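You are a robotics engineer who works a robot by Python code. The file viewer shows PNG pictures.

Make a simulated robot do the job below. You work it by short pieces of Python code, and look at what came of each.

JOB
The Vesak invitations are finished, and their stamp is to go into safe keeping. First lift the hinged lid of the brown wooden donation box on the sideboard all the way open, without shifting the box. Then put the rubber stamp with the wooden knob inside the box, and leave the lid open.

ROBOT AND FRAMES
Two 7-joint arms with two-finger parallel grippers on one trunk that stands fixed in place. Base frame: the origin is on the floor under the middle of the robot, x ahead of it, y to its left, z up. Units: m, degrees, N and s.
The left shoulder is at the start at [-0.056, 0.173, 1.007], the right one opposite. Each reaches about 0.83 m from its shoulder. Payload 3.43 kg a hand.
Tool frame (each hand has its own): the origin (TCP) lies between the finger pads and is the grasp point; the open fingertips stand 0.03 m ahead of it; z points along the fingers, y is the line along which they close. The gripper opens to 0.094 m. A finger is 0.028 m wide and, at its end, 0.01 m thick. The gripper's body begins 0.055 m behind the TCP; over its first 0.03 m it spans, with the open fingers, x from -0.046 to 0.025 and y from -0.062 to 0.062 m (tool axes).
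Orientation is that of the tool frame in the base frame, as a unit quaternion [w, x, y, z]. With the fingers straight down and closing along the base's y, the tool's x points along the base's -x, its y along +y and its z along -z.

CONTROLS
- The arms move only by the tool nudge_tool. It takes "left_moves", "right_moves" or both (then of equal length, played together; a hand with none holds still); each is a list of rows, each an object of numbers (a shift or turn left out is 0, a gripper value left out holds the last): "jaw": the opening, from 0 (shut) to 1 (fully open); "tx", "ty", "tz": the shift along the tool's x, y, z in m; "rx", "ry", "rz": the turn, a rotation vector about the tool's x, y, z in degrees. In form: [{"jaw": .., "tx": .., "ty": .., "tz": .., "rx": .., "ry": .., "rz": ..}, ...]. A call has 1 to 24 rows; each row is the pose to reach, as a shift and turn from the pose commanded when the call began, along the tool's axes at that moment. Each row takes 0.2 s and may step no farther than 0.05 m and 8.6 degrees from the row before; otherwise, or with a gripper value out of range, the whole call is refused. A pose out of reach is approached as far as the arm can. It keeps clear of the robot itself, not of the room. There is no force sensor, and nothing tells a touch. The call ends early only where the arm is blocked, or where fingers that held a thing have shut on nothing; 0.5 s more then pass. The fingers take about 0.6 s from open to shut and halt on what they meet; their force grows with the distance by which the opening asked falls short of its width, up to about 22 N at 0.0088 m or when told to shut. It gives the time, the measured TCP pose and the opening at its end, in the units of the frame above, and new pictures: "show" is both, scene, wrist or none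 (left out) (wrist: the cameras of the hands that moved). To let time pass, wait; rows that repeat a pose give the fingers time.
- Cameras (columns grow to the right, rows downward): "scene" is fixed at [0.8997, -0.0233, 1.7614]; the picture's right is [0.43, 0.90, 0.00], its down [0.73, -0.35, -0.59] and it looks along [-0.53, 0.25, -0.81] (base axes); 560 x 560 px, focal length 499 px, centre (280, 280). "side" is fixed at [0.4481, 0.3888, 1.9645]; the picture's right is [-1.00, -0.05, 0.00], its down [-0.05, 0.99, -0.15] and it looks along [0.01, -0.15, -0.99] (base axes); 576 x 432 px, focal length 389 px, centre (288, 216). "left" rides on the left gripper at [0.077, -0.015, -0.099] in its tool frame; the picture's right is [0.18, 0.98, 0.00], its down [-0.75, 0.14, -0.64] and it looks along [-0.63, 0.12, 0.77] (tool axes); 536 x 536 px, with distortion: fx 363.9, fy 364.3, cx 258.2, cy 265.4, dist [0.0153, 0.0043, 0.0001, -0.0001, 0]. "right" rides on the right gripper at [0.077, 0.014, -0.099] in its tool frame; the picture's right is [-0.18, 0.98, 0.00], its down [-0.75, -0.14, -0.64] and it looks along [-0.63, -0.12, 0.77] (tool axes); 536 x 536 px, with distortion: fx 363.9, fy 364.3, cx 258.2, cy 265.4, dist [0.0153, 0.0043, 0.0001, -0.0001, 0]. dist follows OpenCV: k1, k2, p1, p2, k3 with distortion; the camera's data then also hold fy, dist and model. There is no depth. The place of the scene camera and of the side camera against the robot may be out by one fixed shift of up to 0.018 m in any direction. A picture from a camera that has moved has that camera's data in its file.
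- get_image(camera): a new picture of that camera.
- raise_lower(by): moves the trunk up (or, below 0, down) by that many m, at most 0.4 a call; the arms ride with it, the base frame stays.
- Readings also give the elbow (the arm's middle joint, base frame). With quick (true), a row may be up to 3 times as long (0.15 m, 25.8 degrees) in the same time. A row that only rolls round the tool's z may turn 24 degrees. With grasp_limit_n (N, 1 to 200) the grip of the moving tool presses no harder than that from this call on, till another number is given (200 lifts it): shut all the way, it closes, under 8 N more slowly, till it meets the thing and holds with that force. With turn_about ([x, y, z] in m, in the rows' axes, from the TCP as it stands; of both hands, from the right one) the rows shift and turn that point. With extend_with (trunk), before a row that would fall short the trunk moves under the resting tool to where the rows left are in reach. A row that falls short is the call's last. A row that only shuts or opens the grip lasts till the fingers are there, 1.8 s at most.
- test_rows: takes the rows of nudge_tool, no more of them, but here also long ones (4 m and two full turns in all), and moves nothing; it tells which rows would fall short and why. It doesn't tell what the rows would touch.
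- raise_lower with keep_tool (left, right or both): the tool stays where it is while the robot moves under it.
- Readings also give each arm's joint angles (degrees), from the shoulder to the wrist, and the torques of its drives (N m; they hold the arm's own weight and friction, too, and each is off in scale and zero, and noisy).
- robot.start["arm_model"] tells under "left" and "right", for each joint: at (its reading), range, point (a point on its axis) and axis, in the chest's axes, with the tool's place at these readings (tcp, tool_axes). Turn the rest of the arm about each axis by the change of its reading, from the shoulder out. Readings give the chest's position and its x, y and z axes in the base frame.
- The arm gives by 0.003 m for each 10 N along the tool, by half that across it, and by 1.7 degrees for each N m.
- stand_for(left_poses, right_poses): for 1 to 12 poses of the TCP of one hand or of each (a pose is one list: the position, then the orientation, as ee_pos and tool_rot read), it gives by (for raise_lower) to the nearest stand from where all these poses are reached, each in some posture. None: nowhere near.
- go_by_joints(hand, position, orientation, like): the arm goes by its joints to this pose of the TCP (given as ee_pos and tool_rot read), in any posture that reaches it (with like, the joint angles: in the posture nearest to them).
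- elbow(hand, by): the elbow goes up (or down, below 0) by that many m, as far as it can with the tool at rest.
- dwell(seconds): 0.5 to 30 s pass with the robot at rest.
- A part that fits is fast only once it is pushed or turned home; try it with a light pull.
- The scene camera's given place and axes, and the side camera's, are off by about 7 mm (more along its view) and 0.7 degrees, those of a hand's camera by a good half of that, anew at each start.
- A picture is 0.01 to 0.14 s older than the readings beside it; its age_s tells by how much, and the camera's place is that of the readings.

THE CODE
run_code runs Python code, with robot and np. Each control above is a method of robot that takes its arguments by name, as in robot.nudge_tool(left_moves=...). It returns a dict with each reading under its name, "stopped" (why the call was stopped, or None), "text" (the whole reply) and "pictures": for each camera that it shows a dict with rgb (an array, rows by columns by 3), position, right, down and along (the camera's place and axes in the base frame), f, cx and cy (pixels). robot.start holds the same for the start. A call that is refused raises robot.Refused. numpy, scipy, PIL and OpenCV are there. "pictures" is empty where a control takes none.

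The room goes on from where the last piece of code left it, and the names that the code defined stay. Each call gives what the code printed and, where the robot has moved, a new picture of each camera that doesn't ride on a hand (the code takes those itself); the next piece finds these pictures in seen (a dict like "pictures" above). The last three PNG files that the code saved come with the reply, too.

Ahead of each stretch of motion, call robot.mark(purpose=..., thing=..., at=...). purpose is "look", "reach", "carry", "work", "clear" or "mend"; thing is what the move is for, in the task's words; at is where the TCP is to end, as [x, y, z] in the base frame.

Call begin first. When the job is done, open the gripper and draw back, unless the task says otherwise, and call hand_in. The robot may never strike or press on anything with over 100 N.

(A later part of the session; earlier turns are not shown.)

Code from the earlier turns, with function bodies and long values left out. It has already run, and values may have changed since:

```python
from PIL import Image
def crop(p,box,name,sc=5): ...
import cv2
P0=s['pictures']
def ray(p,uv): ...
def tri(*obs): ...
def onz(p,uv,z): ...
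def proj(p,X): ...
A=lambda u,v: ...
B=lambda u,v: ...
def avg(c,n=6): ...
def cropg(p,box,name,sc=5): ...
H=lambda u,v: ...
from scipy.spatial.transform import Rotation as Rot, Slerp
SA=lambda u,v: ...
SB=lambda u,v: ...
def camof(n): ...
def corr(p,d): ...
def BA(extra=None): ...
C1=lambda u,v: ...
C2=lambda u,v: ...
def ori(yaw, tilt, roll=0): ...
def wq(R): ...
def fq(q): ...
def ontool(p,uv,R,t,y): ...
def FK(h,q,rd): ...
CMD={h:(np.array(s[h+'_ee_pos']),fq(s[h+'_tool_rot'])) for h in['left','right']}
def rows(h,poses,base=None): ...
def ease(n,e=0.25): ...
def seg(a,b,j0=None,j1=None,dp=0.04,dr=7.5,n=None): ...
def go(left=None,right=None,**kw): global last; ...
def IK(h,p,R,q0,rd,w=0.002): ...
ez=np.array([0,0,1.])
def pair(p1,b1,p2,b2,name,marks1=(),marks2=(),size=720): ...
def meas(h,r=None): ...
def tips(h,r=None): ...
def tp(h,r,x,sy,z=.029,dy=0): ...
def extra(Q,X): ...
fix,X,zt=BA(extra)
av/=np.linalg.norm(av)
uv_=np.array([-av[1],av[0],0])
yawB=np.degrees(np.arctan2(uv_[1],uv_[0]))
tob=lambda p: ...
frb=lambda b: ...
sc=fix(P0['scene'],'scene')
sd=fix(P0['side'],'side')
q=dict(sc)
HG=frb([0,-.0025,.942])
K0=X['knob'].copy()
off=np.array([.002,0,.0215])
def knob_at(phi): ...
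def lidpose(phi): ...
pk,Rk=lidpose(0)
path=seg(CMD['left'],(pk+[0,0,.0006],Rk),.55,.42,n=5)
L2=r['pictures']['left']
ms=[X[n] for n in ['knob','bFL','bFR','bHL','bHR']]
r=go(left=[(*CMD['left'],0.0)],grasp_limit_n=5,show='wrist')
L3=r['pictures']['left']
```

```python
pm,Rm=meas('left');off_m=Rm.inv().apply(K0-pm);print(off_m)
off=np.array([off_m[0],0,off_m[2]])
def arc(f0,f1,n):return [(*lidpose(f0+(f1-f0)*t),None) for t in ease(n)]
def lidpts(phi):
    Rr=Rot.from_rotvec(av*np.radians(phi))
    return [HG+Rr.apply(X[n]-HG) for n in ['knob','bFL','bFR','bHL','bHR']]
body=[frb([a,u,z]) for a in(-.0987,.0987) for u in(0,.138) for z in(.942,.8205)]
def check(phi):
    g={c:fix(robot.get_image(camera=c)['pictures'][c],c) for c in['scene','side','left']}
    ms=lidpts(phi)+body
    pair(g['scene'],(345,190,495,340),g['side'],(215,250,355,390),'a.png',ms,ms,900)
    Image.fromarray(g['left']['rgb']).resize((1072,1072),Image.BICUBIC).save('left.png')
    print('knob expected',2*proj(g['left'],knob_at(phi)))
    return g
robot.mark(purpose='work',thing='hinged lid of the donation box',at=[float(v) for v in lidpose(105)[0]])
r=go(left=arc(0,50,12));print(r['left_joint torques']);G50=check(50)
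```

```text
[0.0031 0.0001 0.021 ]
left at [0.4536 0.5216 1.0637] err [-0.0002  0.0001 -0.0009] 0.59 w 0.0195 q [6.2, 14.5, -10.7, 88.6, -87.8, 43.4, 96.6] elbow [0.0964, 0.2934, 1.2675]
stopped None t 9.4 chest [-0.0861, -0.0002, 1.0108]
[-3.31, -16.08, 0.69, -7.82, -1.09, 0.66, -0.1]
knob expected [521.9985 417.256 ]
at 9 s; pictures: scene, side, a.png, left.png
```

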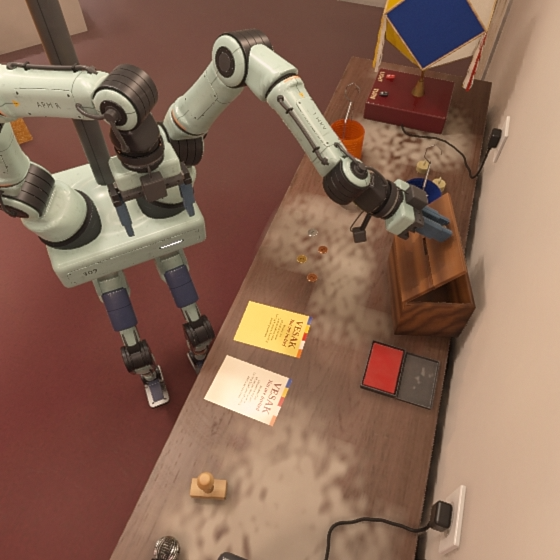

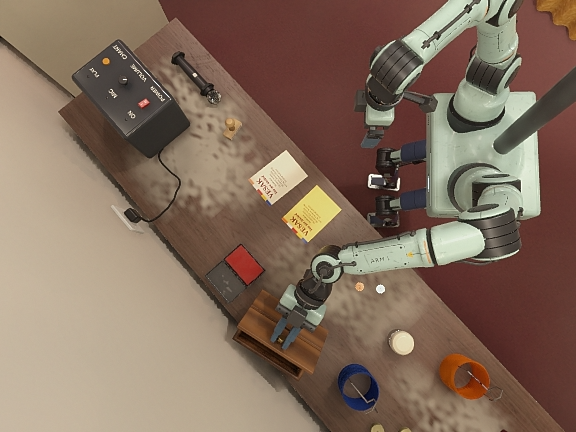

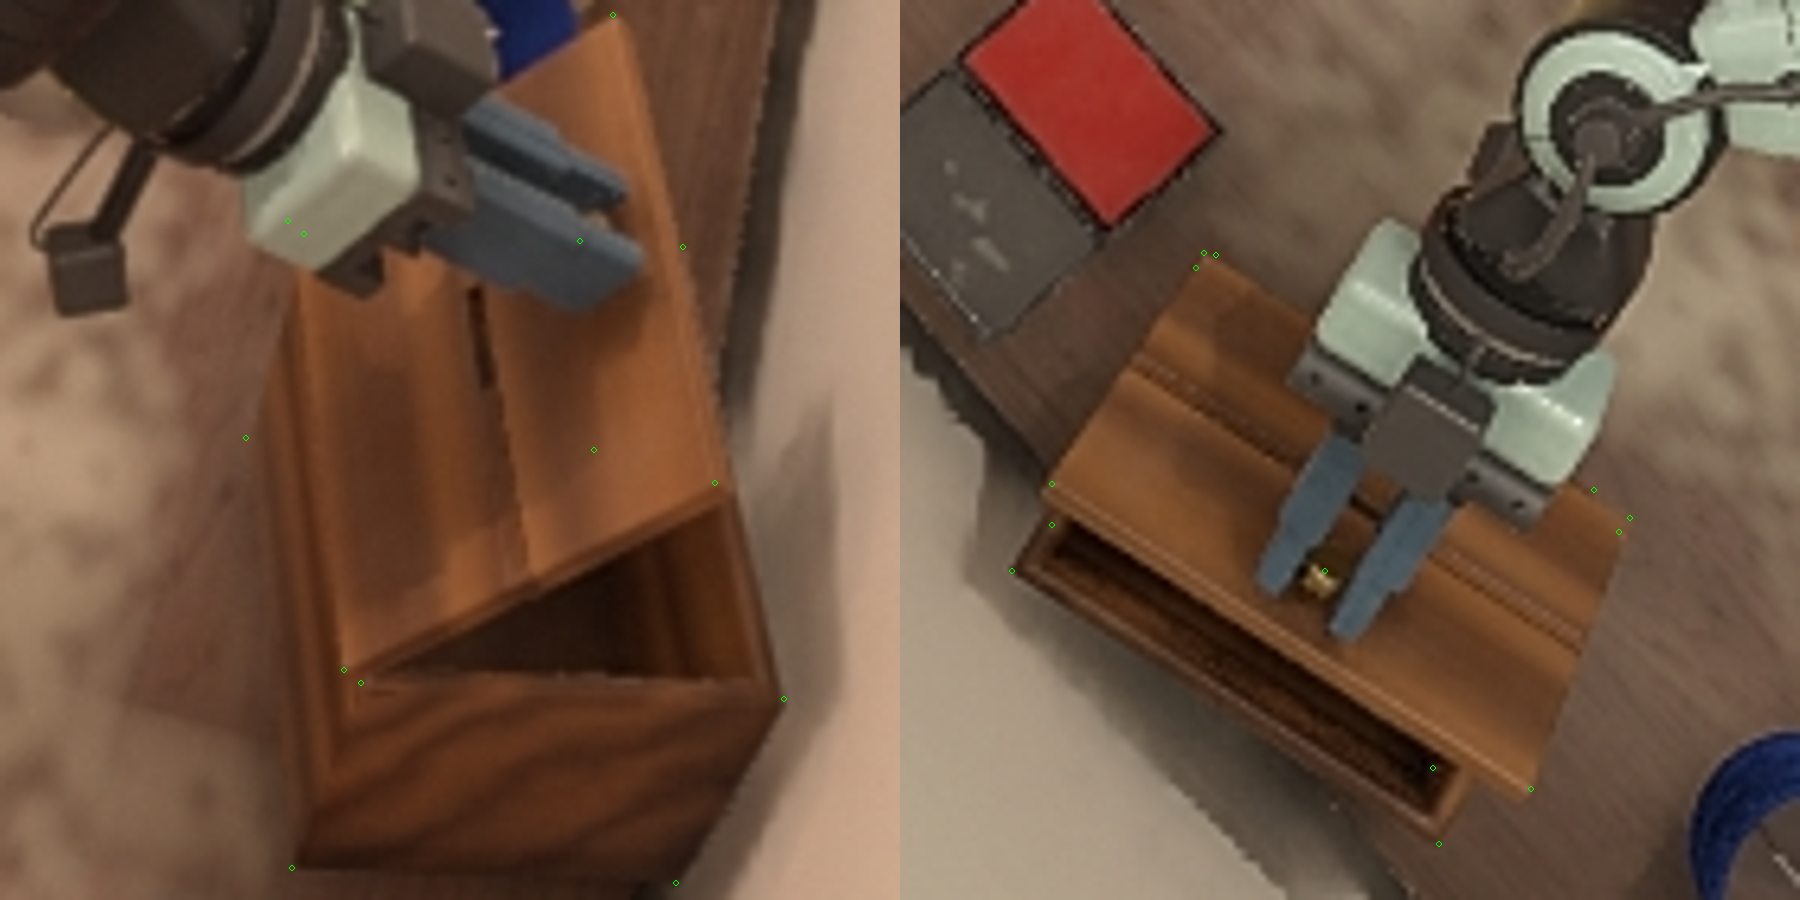

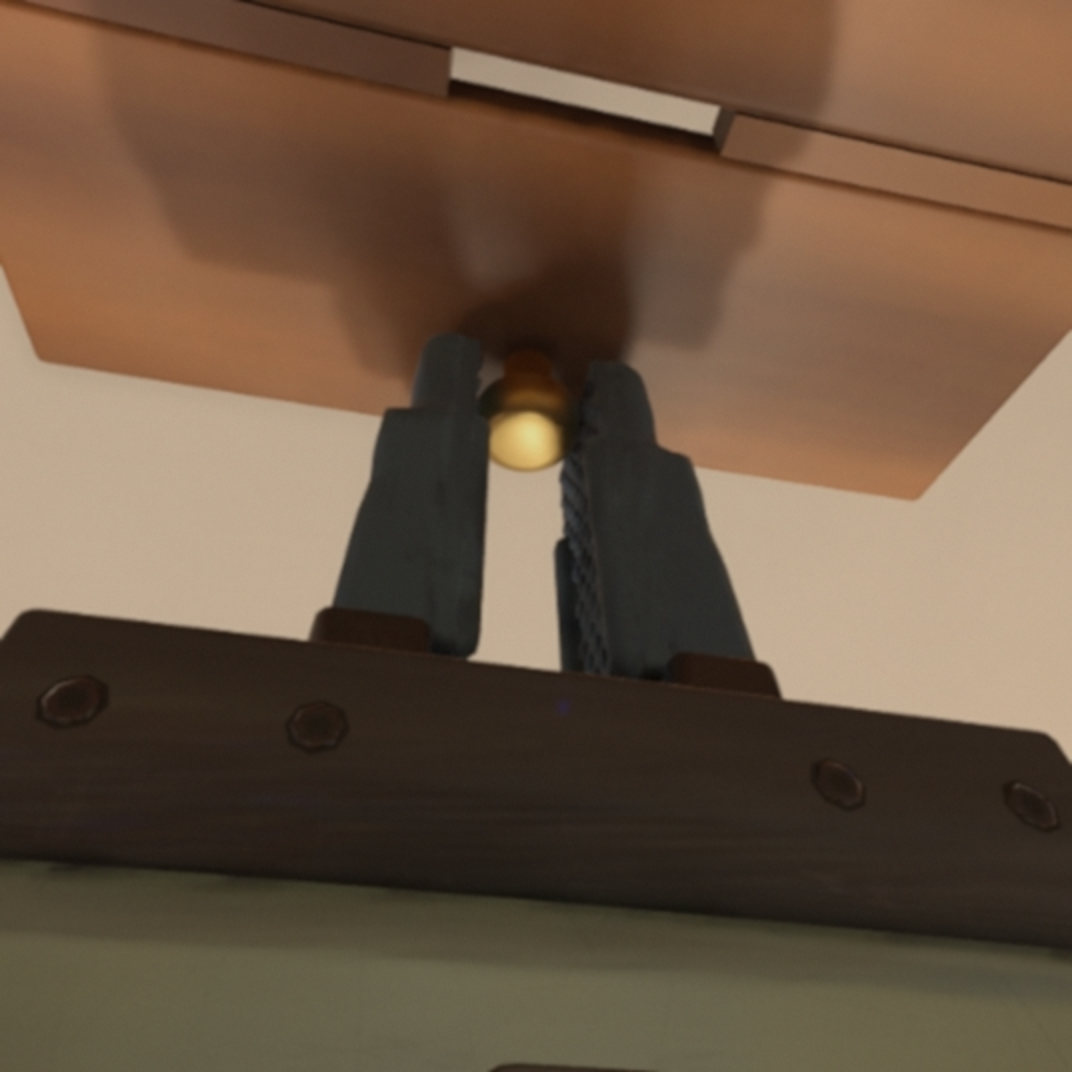

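```python
def track(p,pts=((402,312),(396,329),(430,320),(462,316),(452,330))):
    a=cv2.cvtColor(P0['scene']['rgb'],cv2.COLOR_RGB2GRAY);b=cv2.cvtColor(p['rgb'],cv2.COLOR_RGB2GRAY);out=[]
    for u,v in pts:
        T=cv2.resize(a[v-5:v+6,u-8:u+9],None,fx=8,fy=8,interpolation=cv2.INTER_CUBIC);I=cv2.resize(b[v-11:v+12,u-14:u+15],None,fx=8,fy=8,interpolation=cv2.INTER_CUBIC)
        _,m,_,l=cv2.minMaxLoc(cv2.matchTemplate(I,T,cv2.TM_CCOEFF_NORMED));out.append((l[0]/8-6,l[1]/8-6,round(m,2)))
    return out
tr=track(G50['scene']);print(tr)
if np.median([np.hypot(t[0],t[1]) for t in tr])<1.5:
    r=go(left=arc(50,96,12));print(r['left_joint torques']);G96=check(96);print(track(G96['scene']))
```

```text
[(0.375, 0.0, 0.9), (0.125, -0.125, 0.98), (0.375, 0.0, 0.98), (0.25, 0.0, 0.98), (0.25, 0.125, 0.98)]
left at [0.4059 0.4321 1.0667] err [-0.0002 -0.0005  0.0002] 0.55 w 0.0195 q [-3.6, 11.1, -9.1, 117.2, -123.0, 72.8, 135.7] elbow [0.0799, 0.2793, 1.2841]
stopped None t 12.2 chest [-0.0865, 0.0, 1.0108]
[-4.91, -10.5, 2.87, -5.31, -1.18, 0.77, -0.06]
knob expected [517.1558 405.0066]
[(0.375, 0.0, 0.85), (0.25, -0.25, 0.99), (0.25, -0.125, 0.98), (0.25, -0.25, 0.98), (0.125, -0.125, 0.98)]
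at 12 s; pictures: scene, side, a.png, left.png
```

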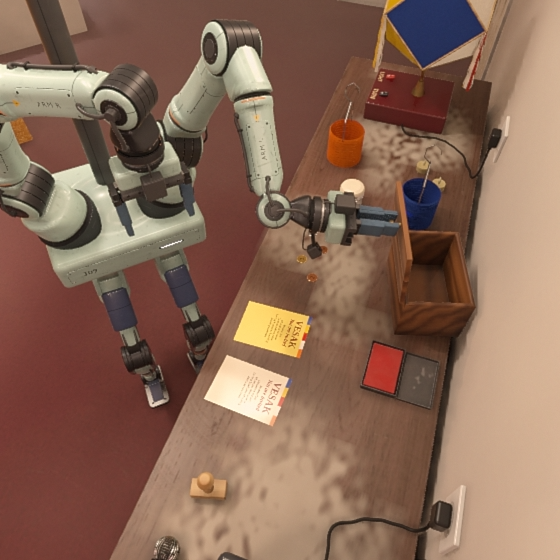

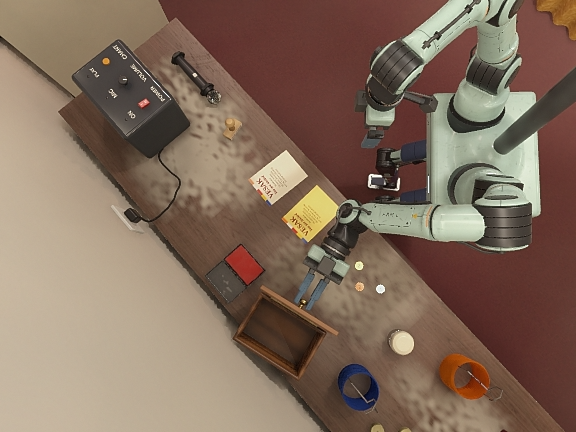

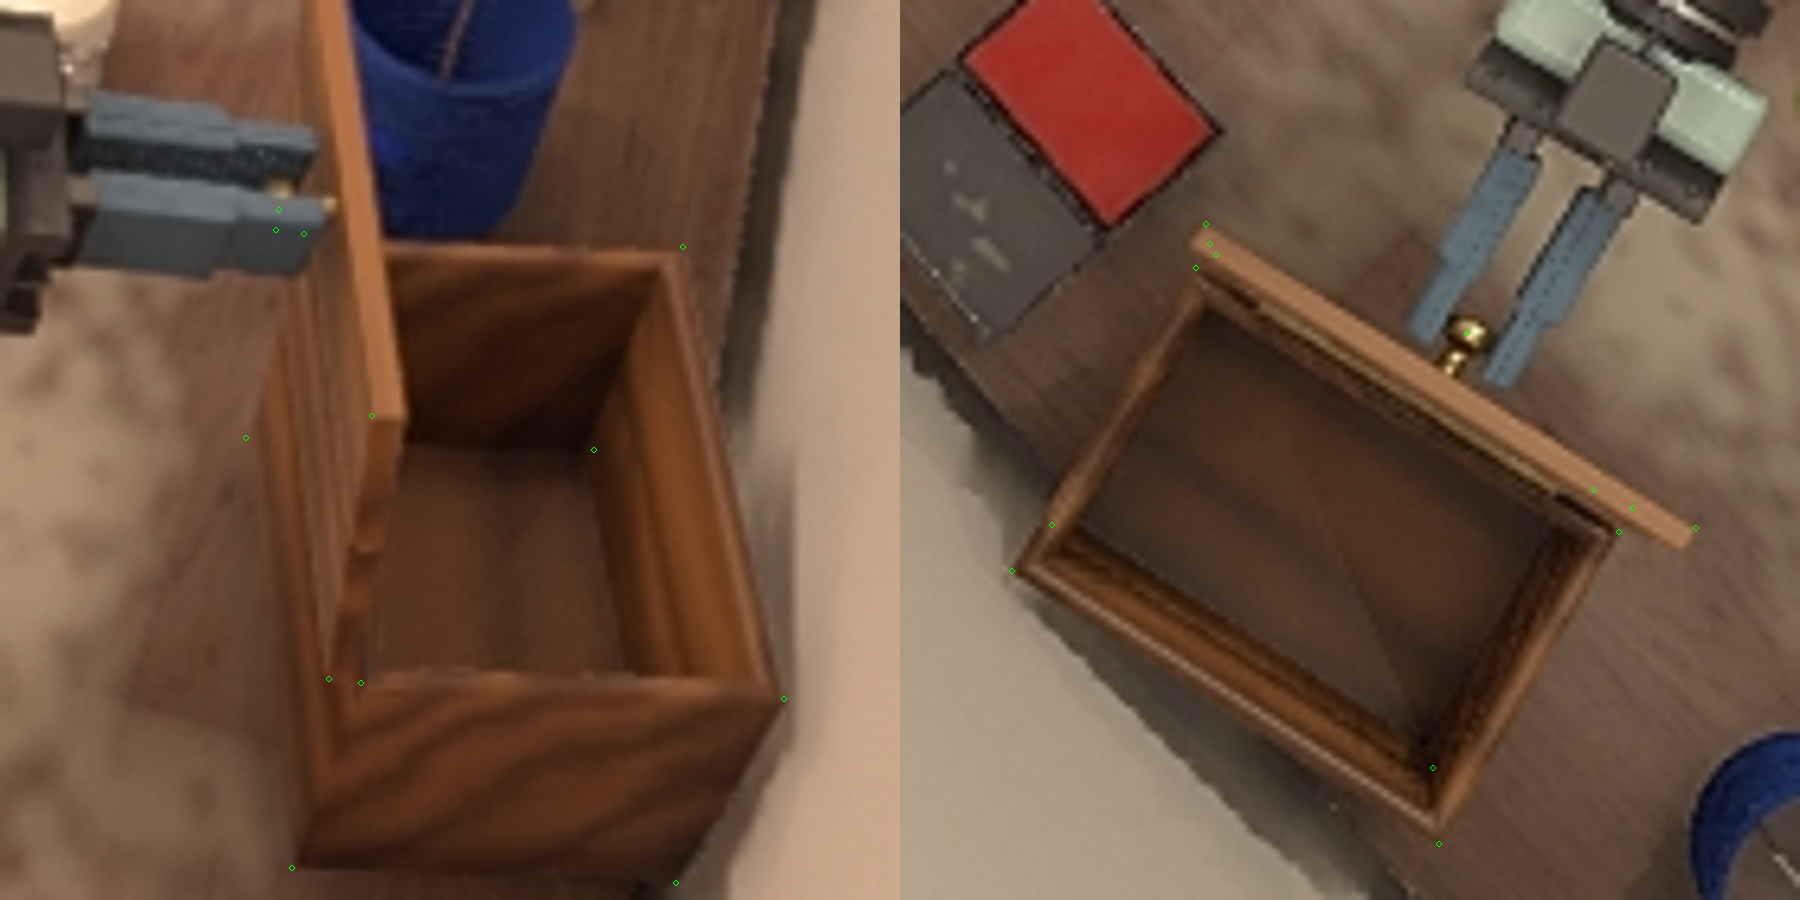

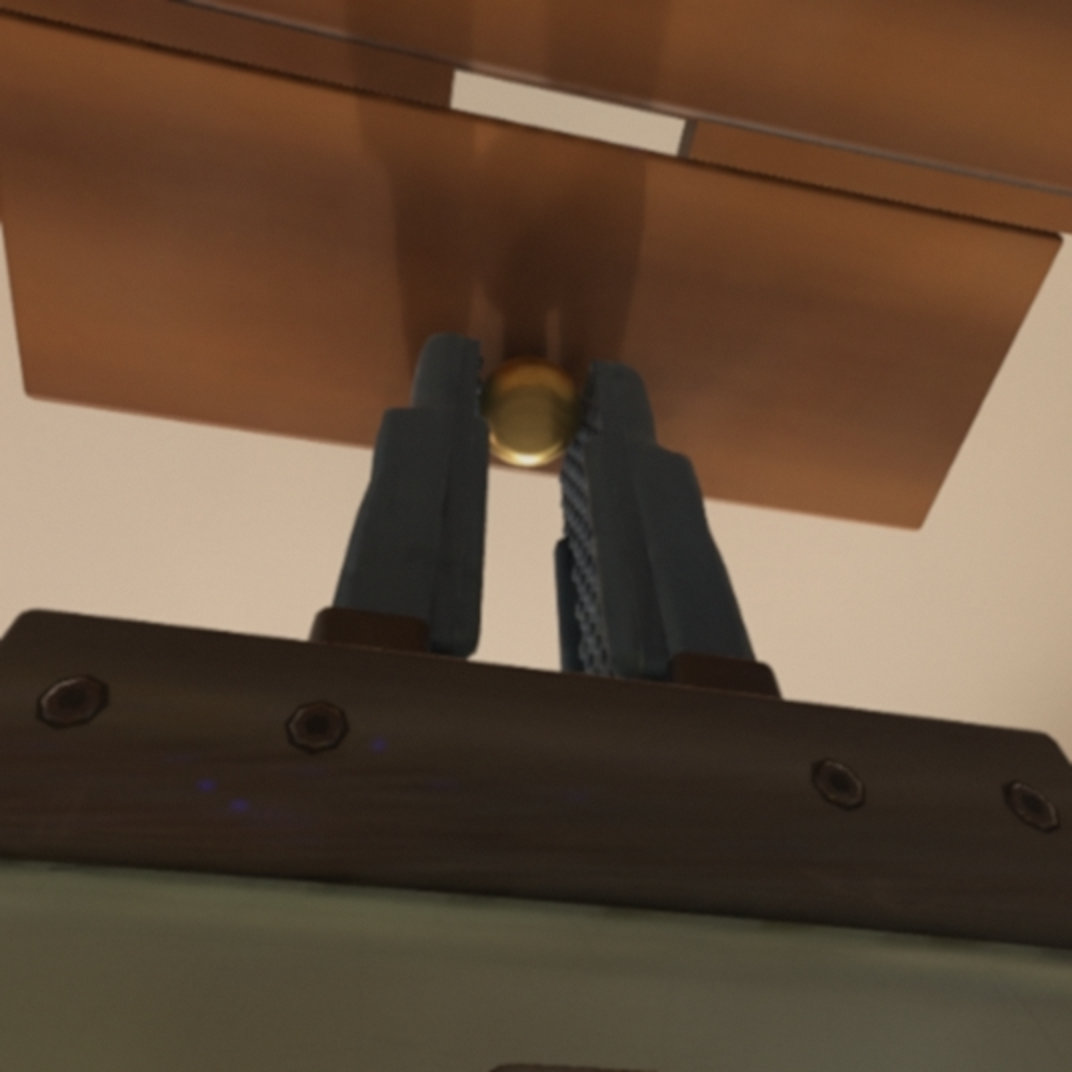

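```python
def match(a,b,pts,h=6,sr=6):
    a=cv2.cvtColor(a['rgb'],cv2.COLOR_RGB2GRAY);b=cv2.cvtColor(b['rgb'],cv2.COLOR_RGB2GRAY);out=[]
    for u,v in pts:
        T=cv2.resize(a[v-h:v+h+1,u-h:u+h+1],None,fx=8,fy=8,interpolation=cv2.INTER_CUBIC);I=cv2.resize(b[v-h-sr:v+h+sr+1,u-h-sr:u+h+sr+1],None,fx=8,fy=8,interpolation=cv2.INTER_CUBIC)
        _,m,_,l=cv2.minMaxLoc(cv2.matchTemplate(I,T,cv2.TM_CCOEFF_NORMED));out.append((l[0]/8-sr,l[1]/8-sr,round(m,2)))
    return out
def boxmove(g):
    print('scene',match(G96['scene'],g['scene'],[(472,306),(457,233),(396,331)]),'side',match(G96['side'],g['side'],[(235,338),(298,377)]))
r=go(left=arc(96,101,3),grasp_limit_n=3);print(r['left_joint torques']);G=check(101);boxmove(G)
```

```text
left at [0.402  0.4239 1.062 ] err [0.0009 0.0005 0.0001] 0.3 w 0.0196 q [-4.0, 12.1, -9.1, 119.7, -125.5, 76.7, 139.0] elbow [0.0831, 0.2766, 1.2802]
stopped None t 13.2 chest [-0.0865, -0.0001, 1.0108]
[-4.2, -10.54, 2.29, -4.73, -0.9, 0.83, -0.08]
knob expected [526.263  407.6414]
scene [(0.0, 0.0, 1.0), (0.0, 0.0, 0.99), (0.0, 0.125, 0.99)] side [(0.0, 0.0, 1.0), (0.0, 0.0, 0.99)]
at 13 s; pictures: scene, side, a.png, left.png
```

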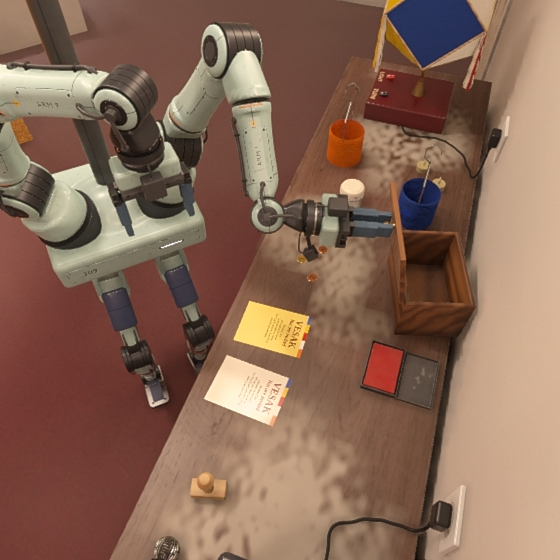

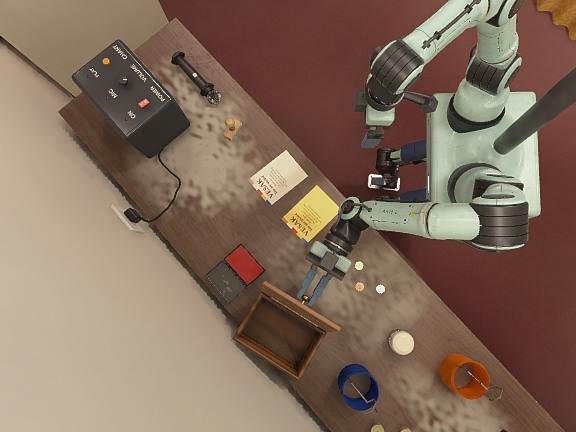

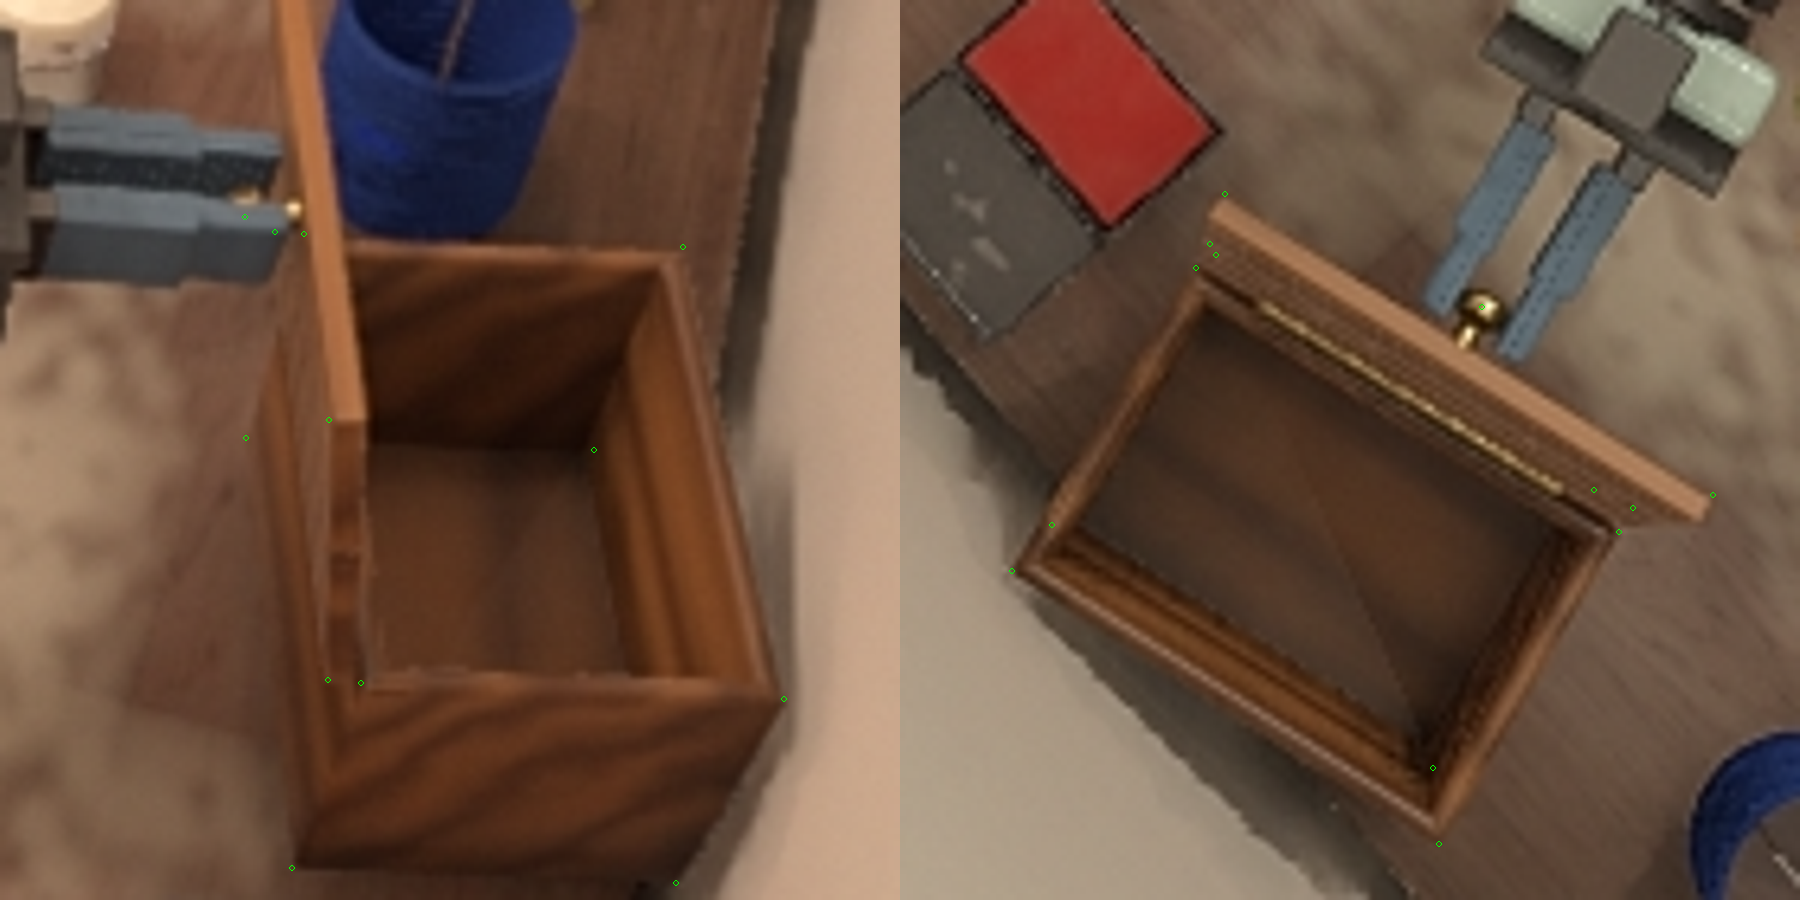

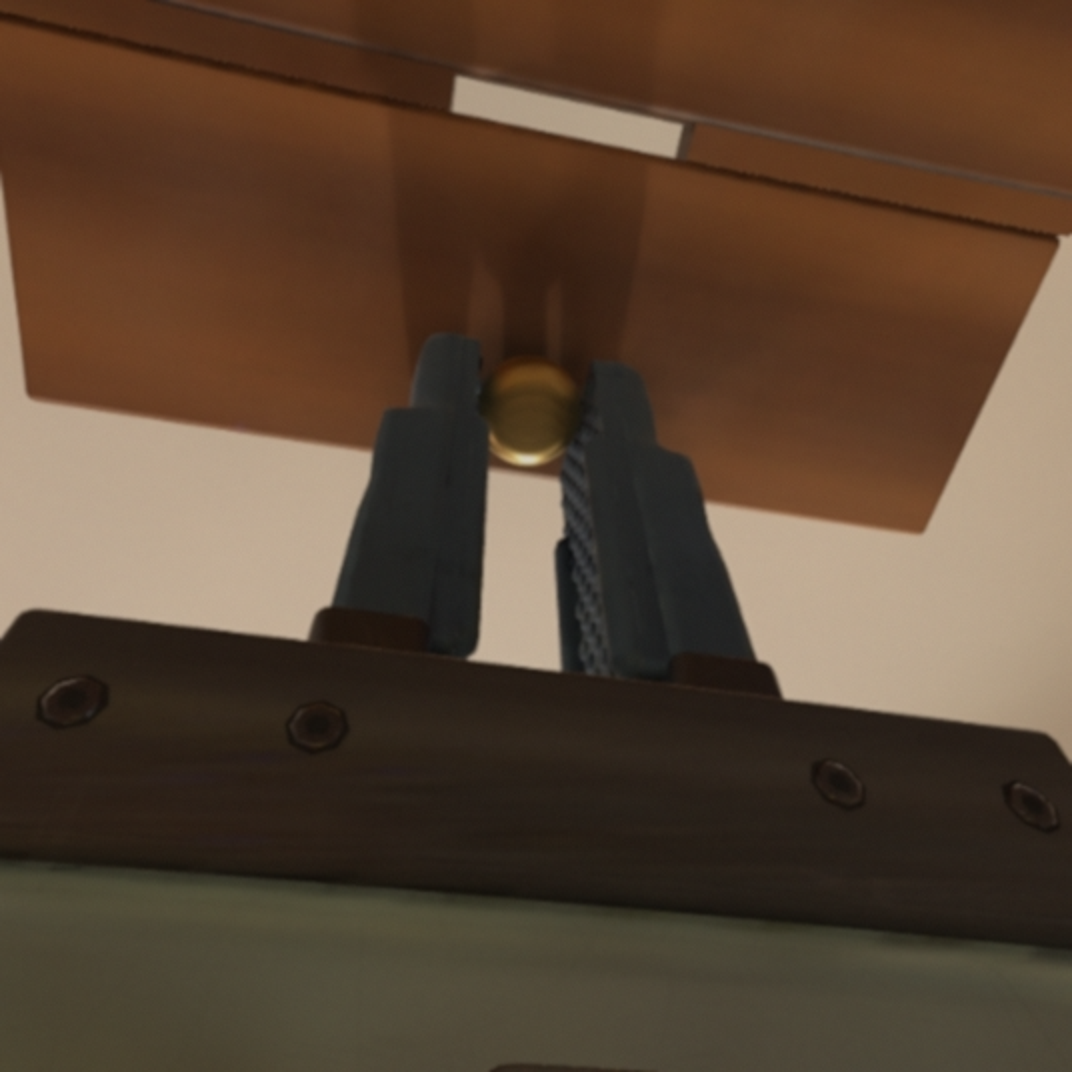

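```python
G101=G
r=go(left=arc(101,106,3));print(r['left_joint torques']);G=check(106);boxmove(G)
```

```text
left at [0.3959 0.4155 1.0567] err [-0.0005  0.0009  0.0005] 0.35 w 0.0196 q [-4.5, 13.8, -9.0, 121.6, -127.2, 81.2, 142.2] elbow [0.0963, 0.276, 1.2762]
stopped None t 14.2 chest [-0.0866, -0.0001, 1.0107]
[-4.95, -10.2, 2.56, -4.16, -1.12, 0.7, -0.1]
knob expected [526.0874 407.7378]
scene [(0.125, -0.125, 1.0), (-0.125, 0.0, 0.99), (0.0, 0.125, 0.99)] side [(0.0, 0.0, 1.0), (0.0, -0.125, 0.99)]
at 14 s; pictures: scene, side, a.png, left.png
```

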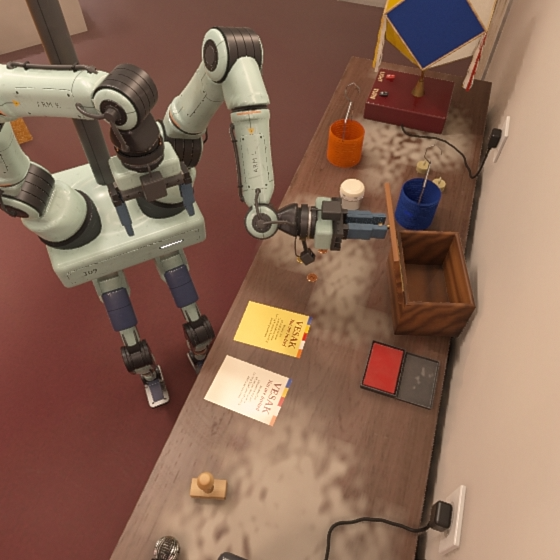

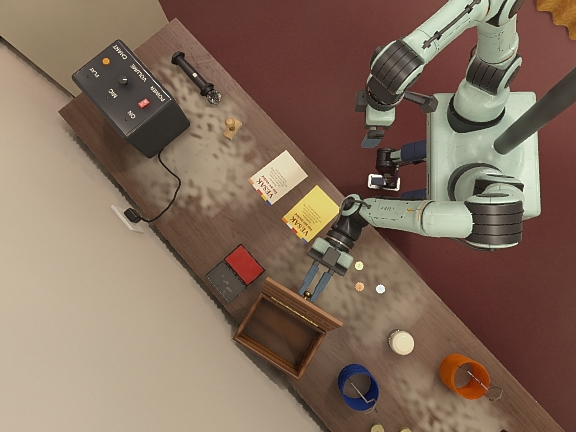

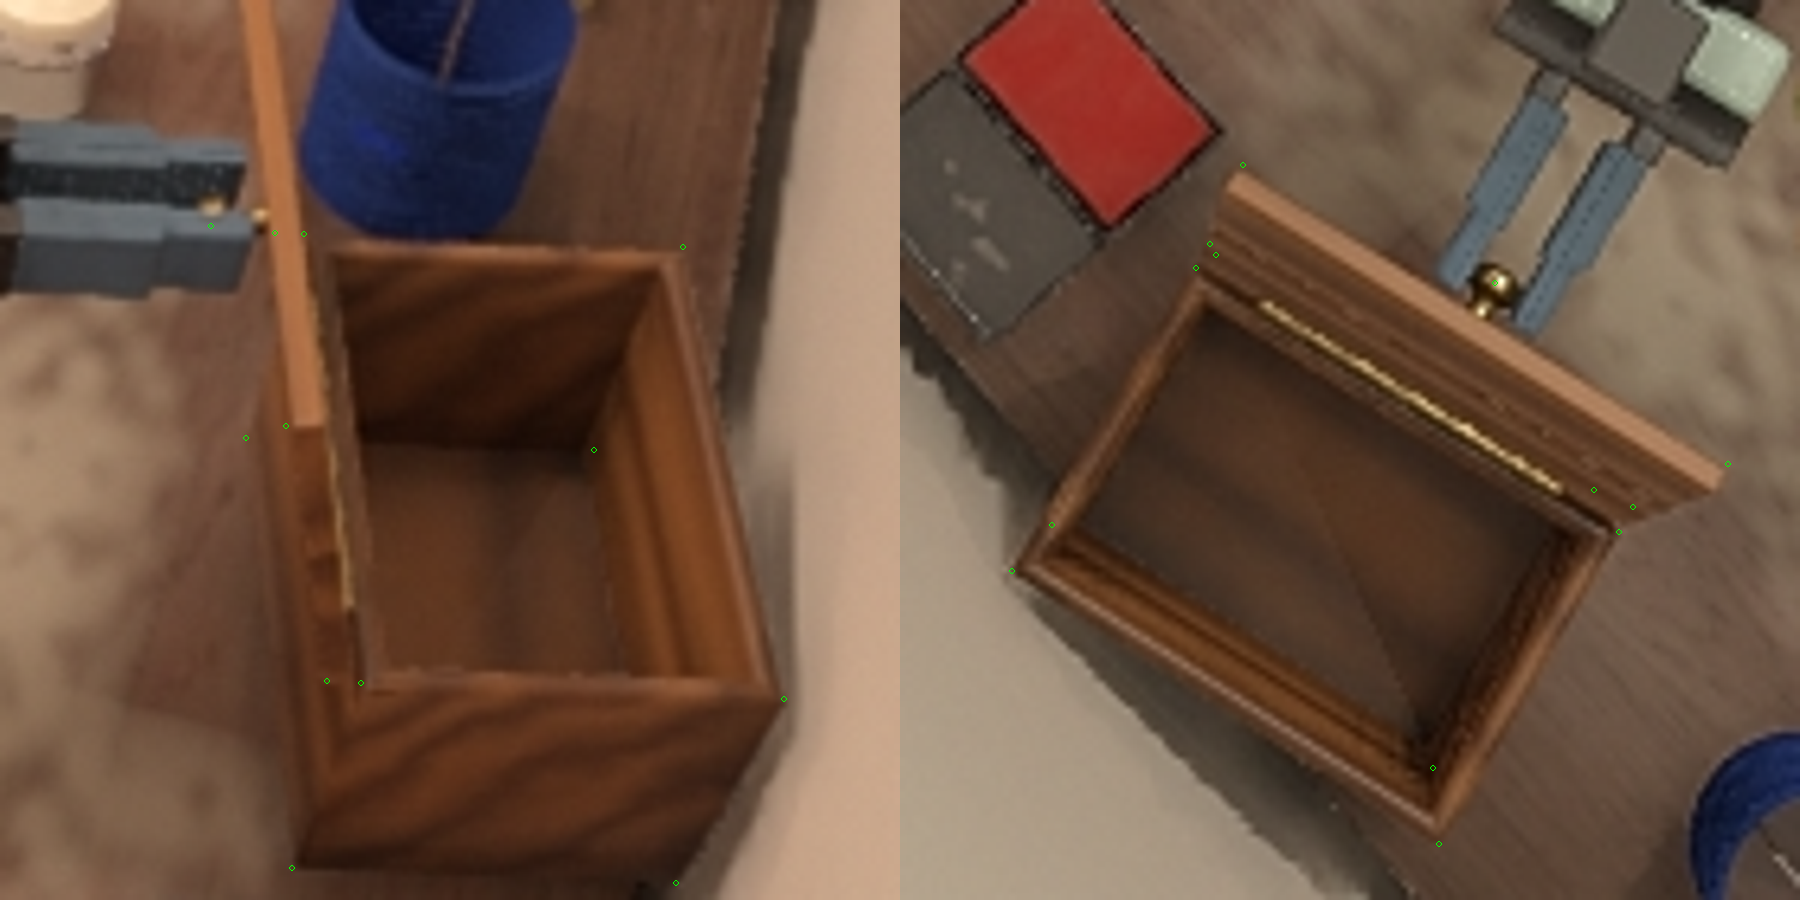

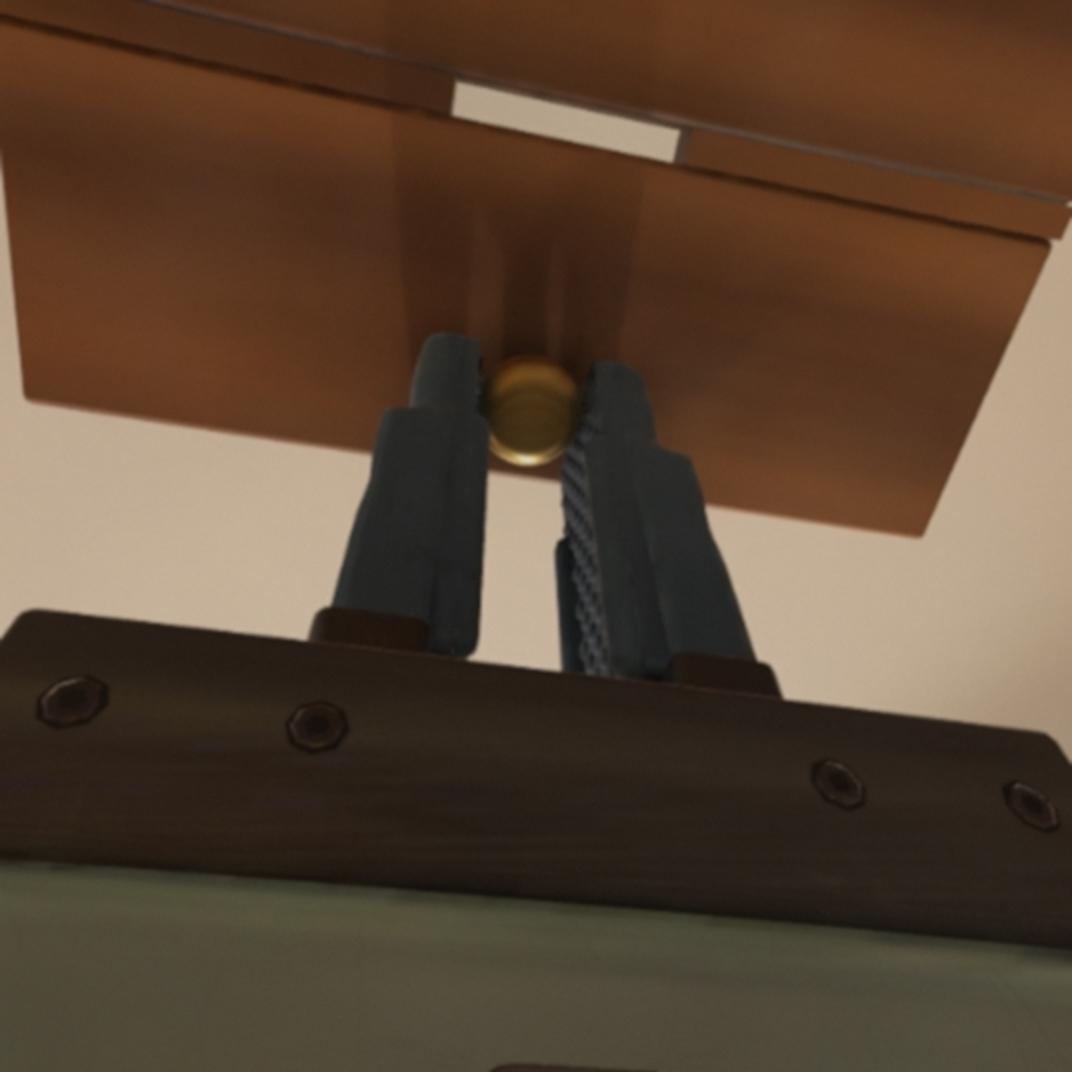

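```python
G106=G
r=go(left=arc(106,111,3));print(r['left_joint torques']);G=check(111);boxmove(G)
```

```text
left at [0.391  0.4054 1.0509] err [-0.0008 -0.0006  0.0019] 0.3 w 0.0202 q [-4.7, 17.0, -9.6, 123.5, -130.3, 88.1, 146.8] elbow [0.1136, 0.2726, 1.2669]
stopped None t 15.3 chest [-0.0865, -0.0002, 1.0108]
[-3.57, -9.81, 1.65, -2.95, -0.49, 0.43, -0.03]
knob expected [528.9803 406.6444]
scene [(-0.875, -1.0, 0.95), (-1.625, -1.25, 0.96), (-0.25, 0.125, 0.99)] side [(0.5, -1.0, 0.96), (1.125, -1.125, 0.97)]
at 15 s; pictures: scene, side, a.png, left.png
```

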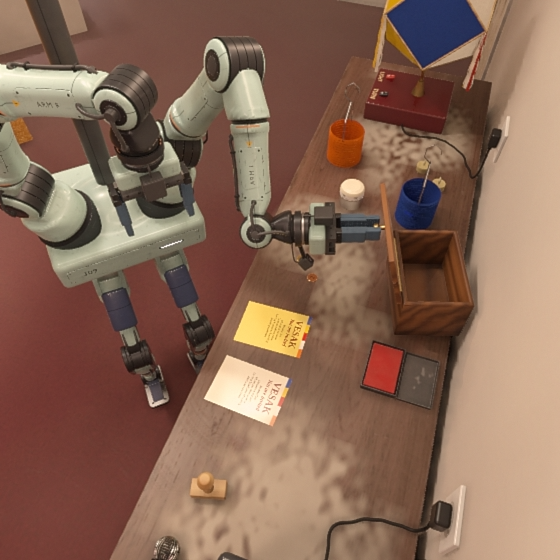

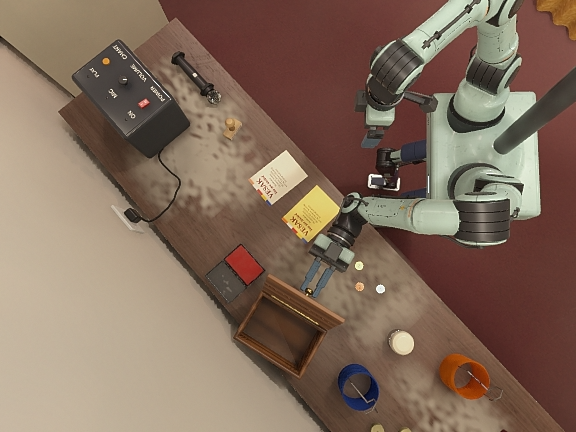

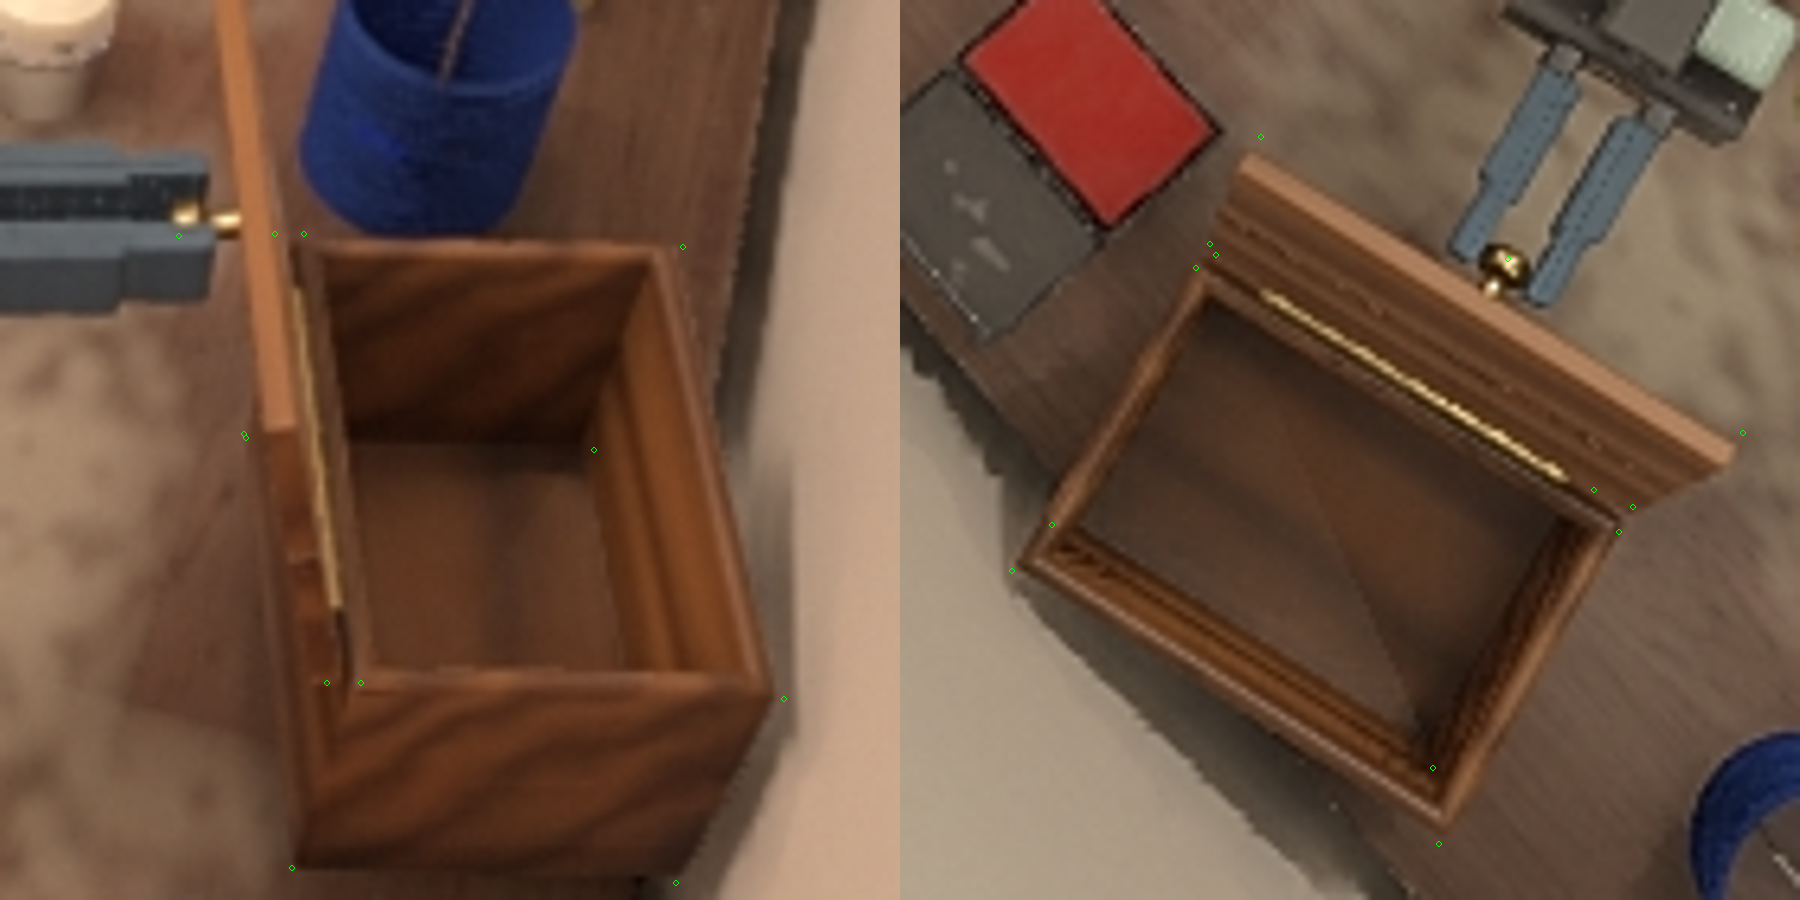

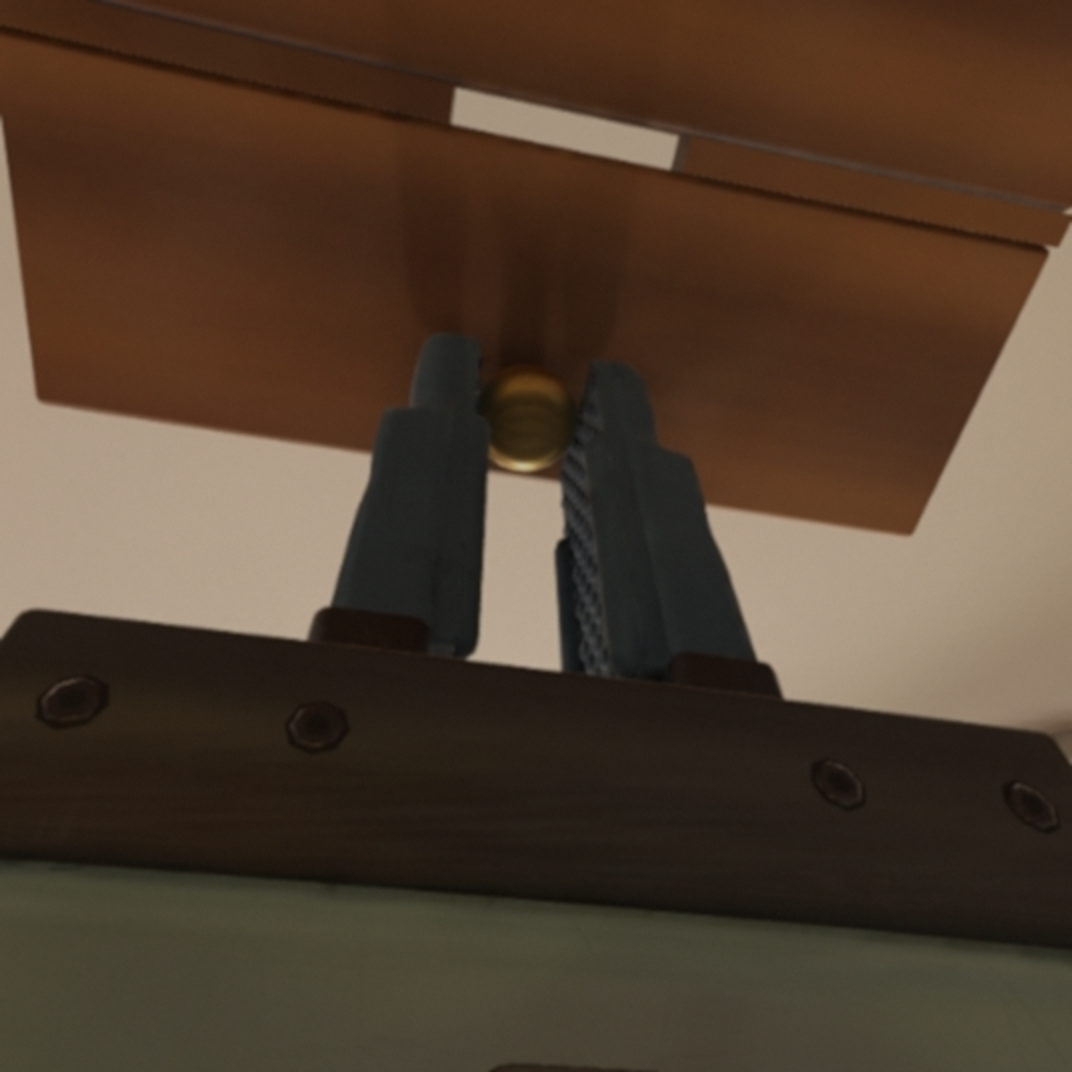

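```python
G111=G
p,R=CMD['left'];d=uv_*.005+ez*.001
robot.mark(purpose='clear',thing='hinged lid of the donation box',at=[float(v) for v in p-uv_*.04])
r=go(left=[(p+d*.4,R,None),(p+d*.8,R,None),(p+d,R,None),(p+d,R,.5)]);G=check(106);boxmove(G)
```

```text
left at [0.394  0.4108 1.0481] err [-0.0002  0.0003 -0.0019] 0.27 w 0.0469 q [-4.3, 17.3, -9.9, 123.0, -130.8, 87.6, 147.0] elbow [0.1117, 0.2716, 1.267]
stopped None t 16.4 chest [-0.0864, -0.0002, 1.0108]
knob expected [513.0599 414.8488]
scene [(-0.125, -0.125, 0.99), (-0.5, -0.125, 0.98), (-0.125, 0.125, 0.99)] side [(0.125, -0.125, 0.98), (0.375, -0.375, 0.97)]
at 16 s; pictures: scene, side, a.png, left.png
```

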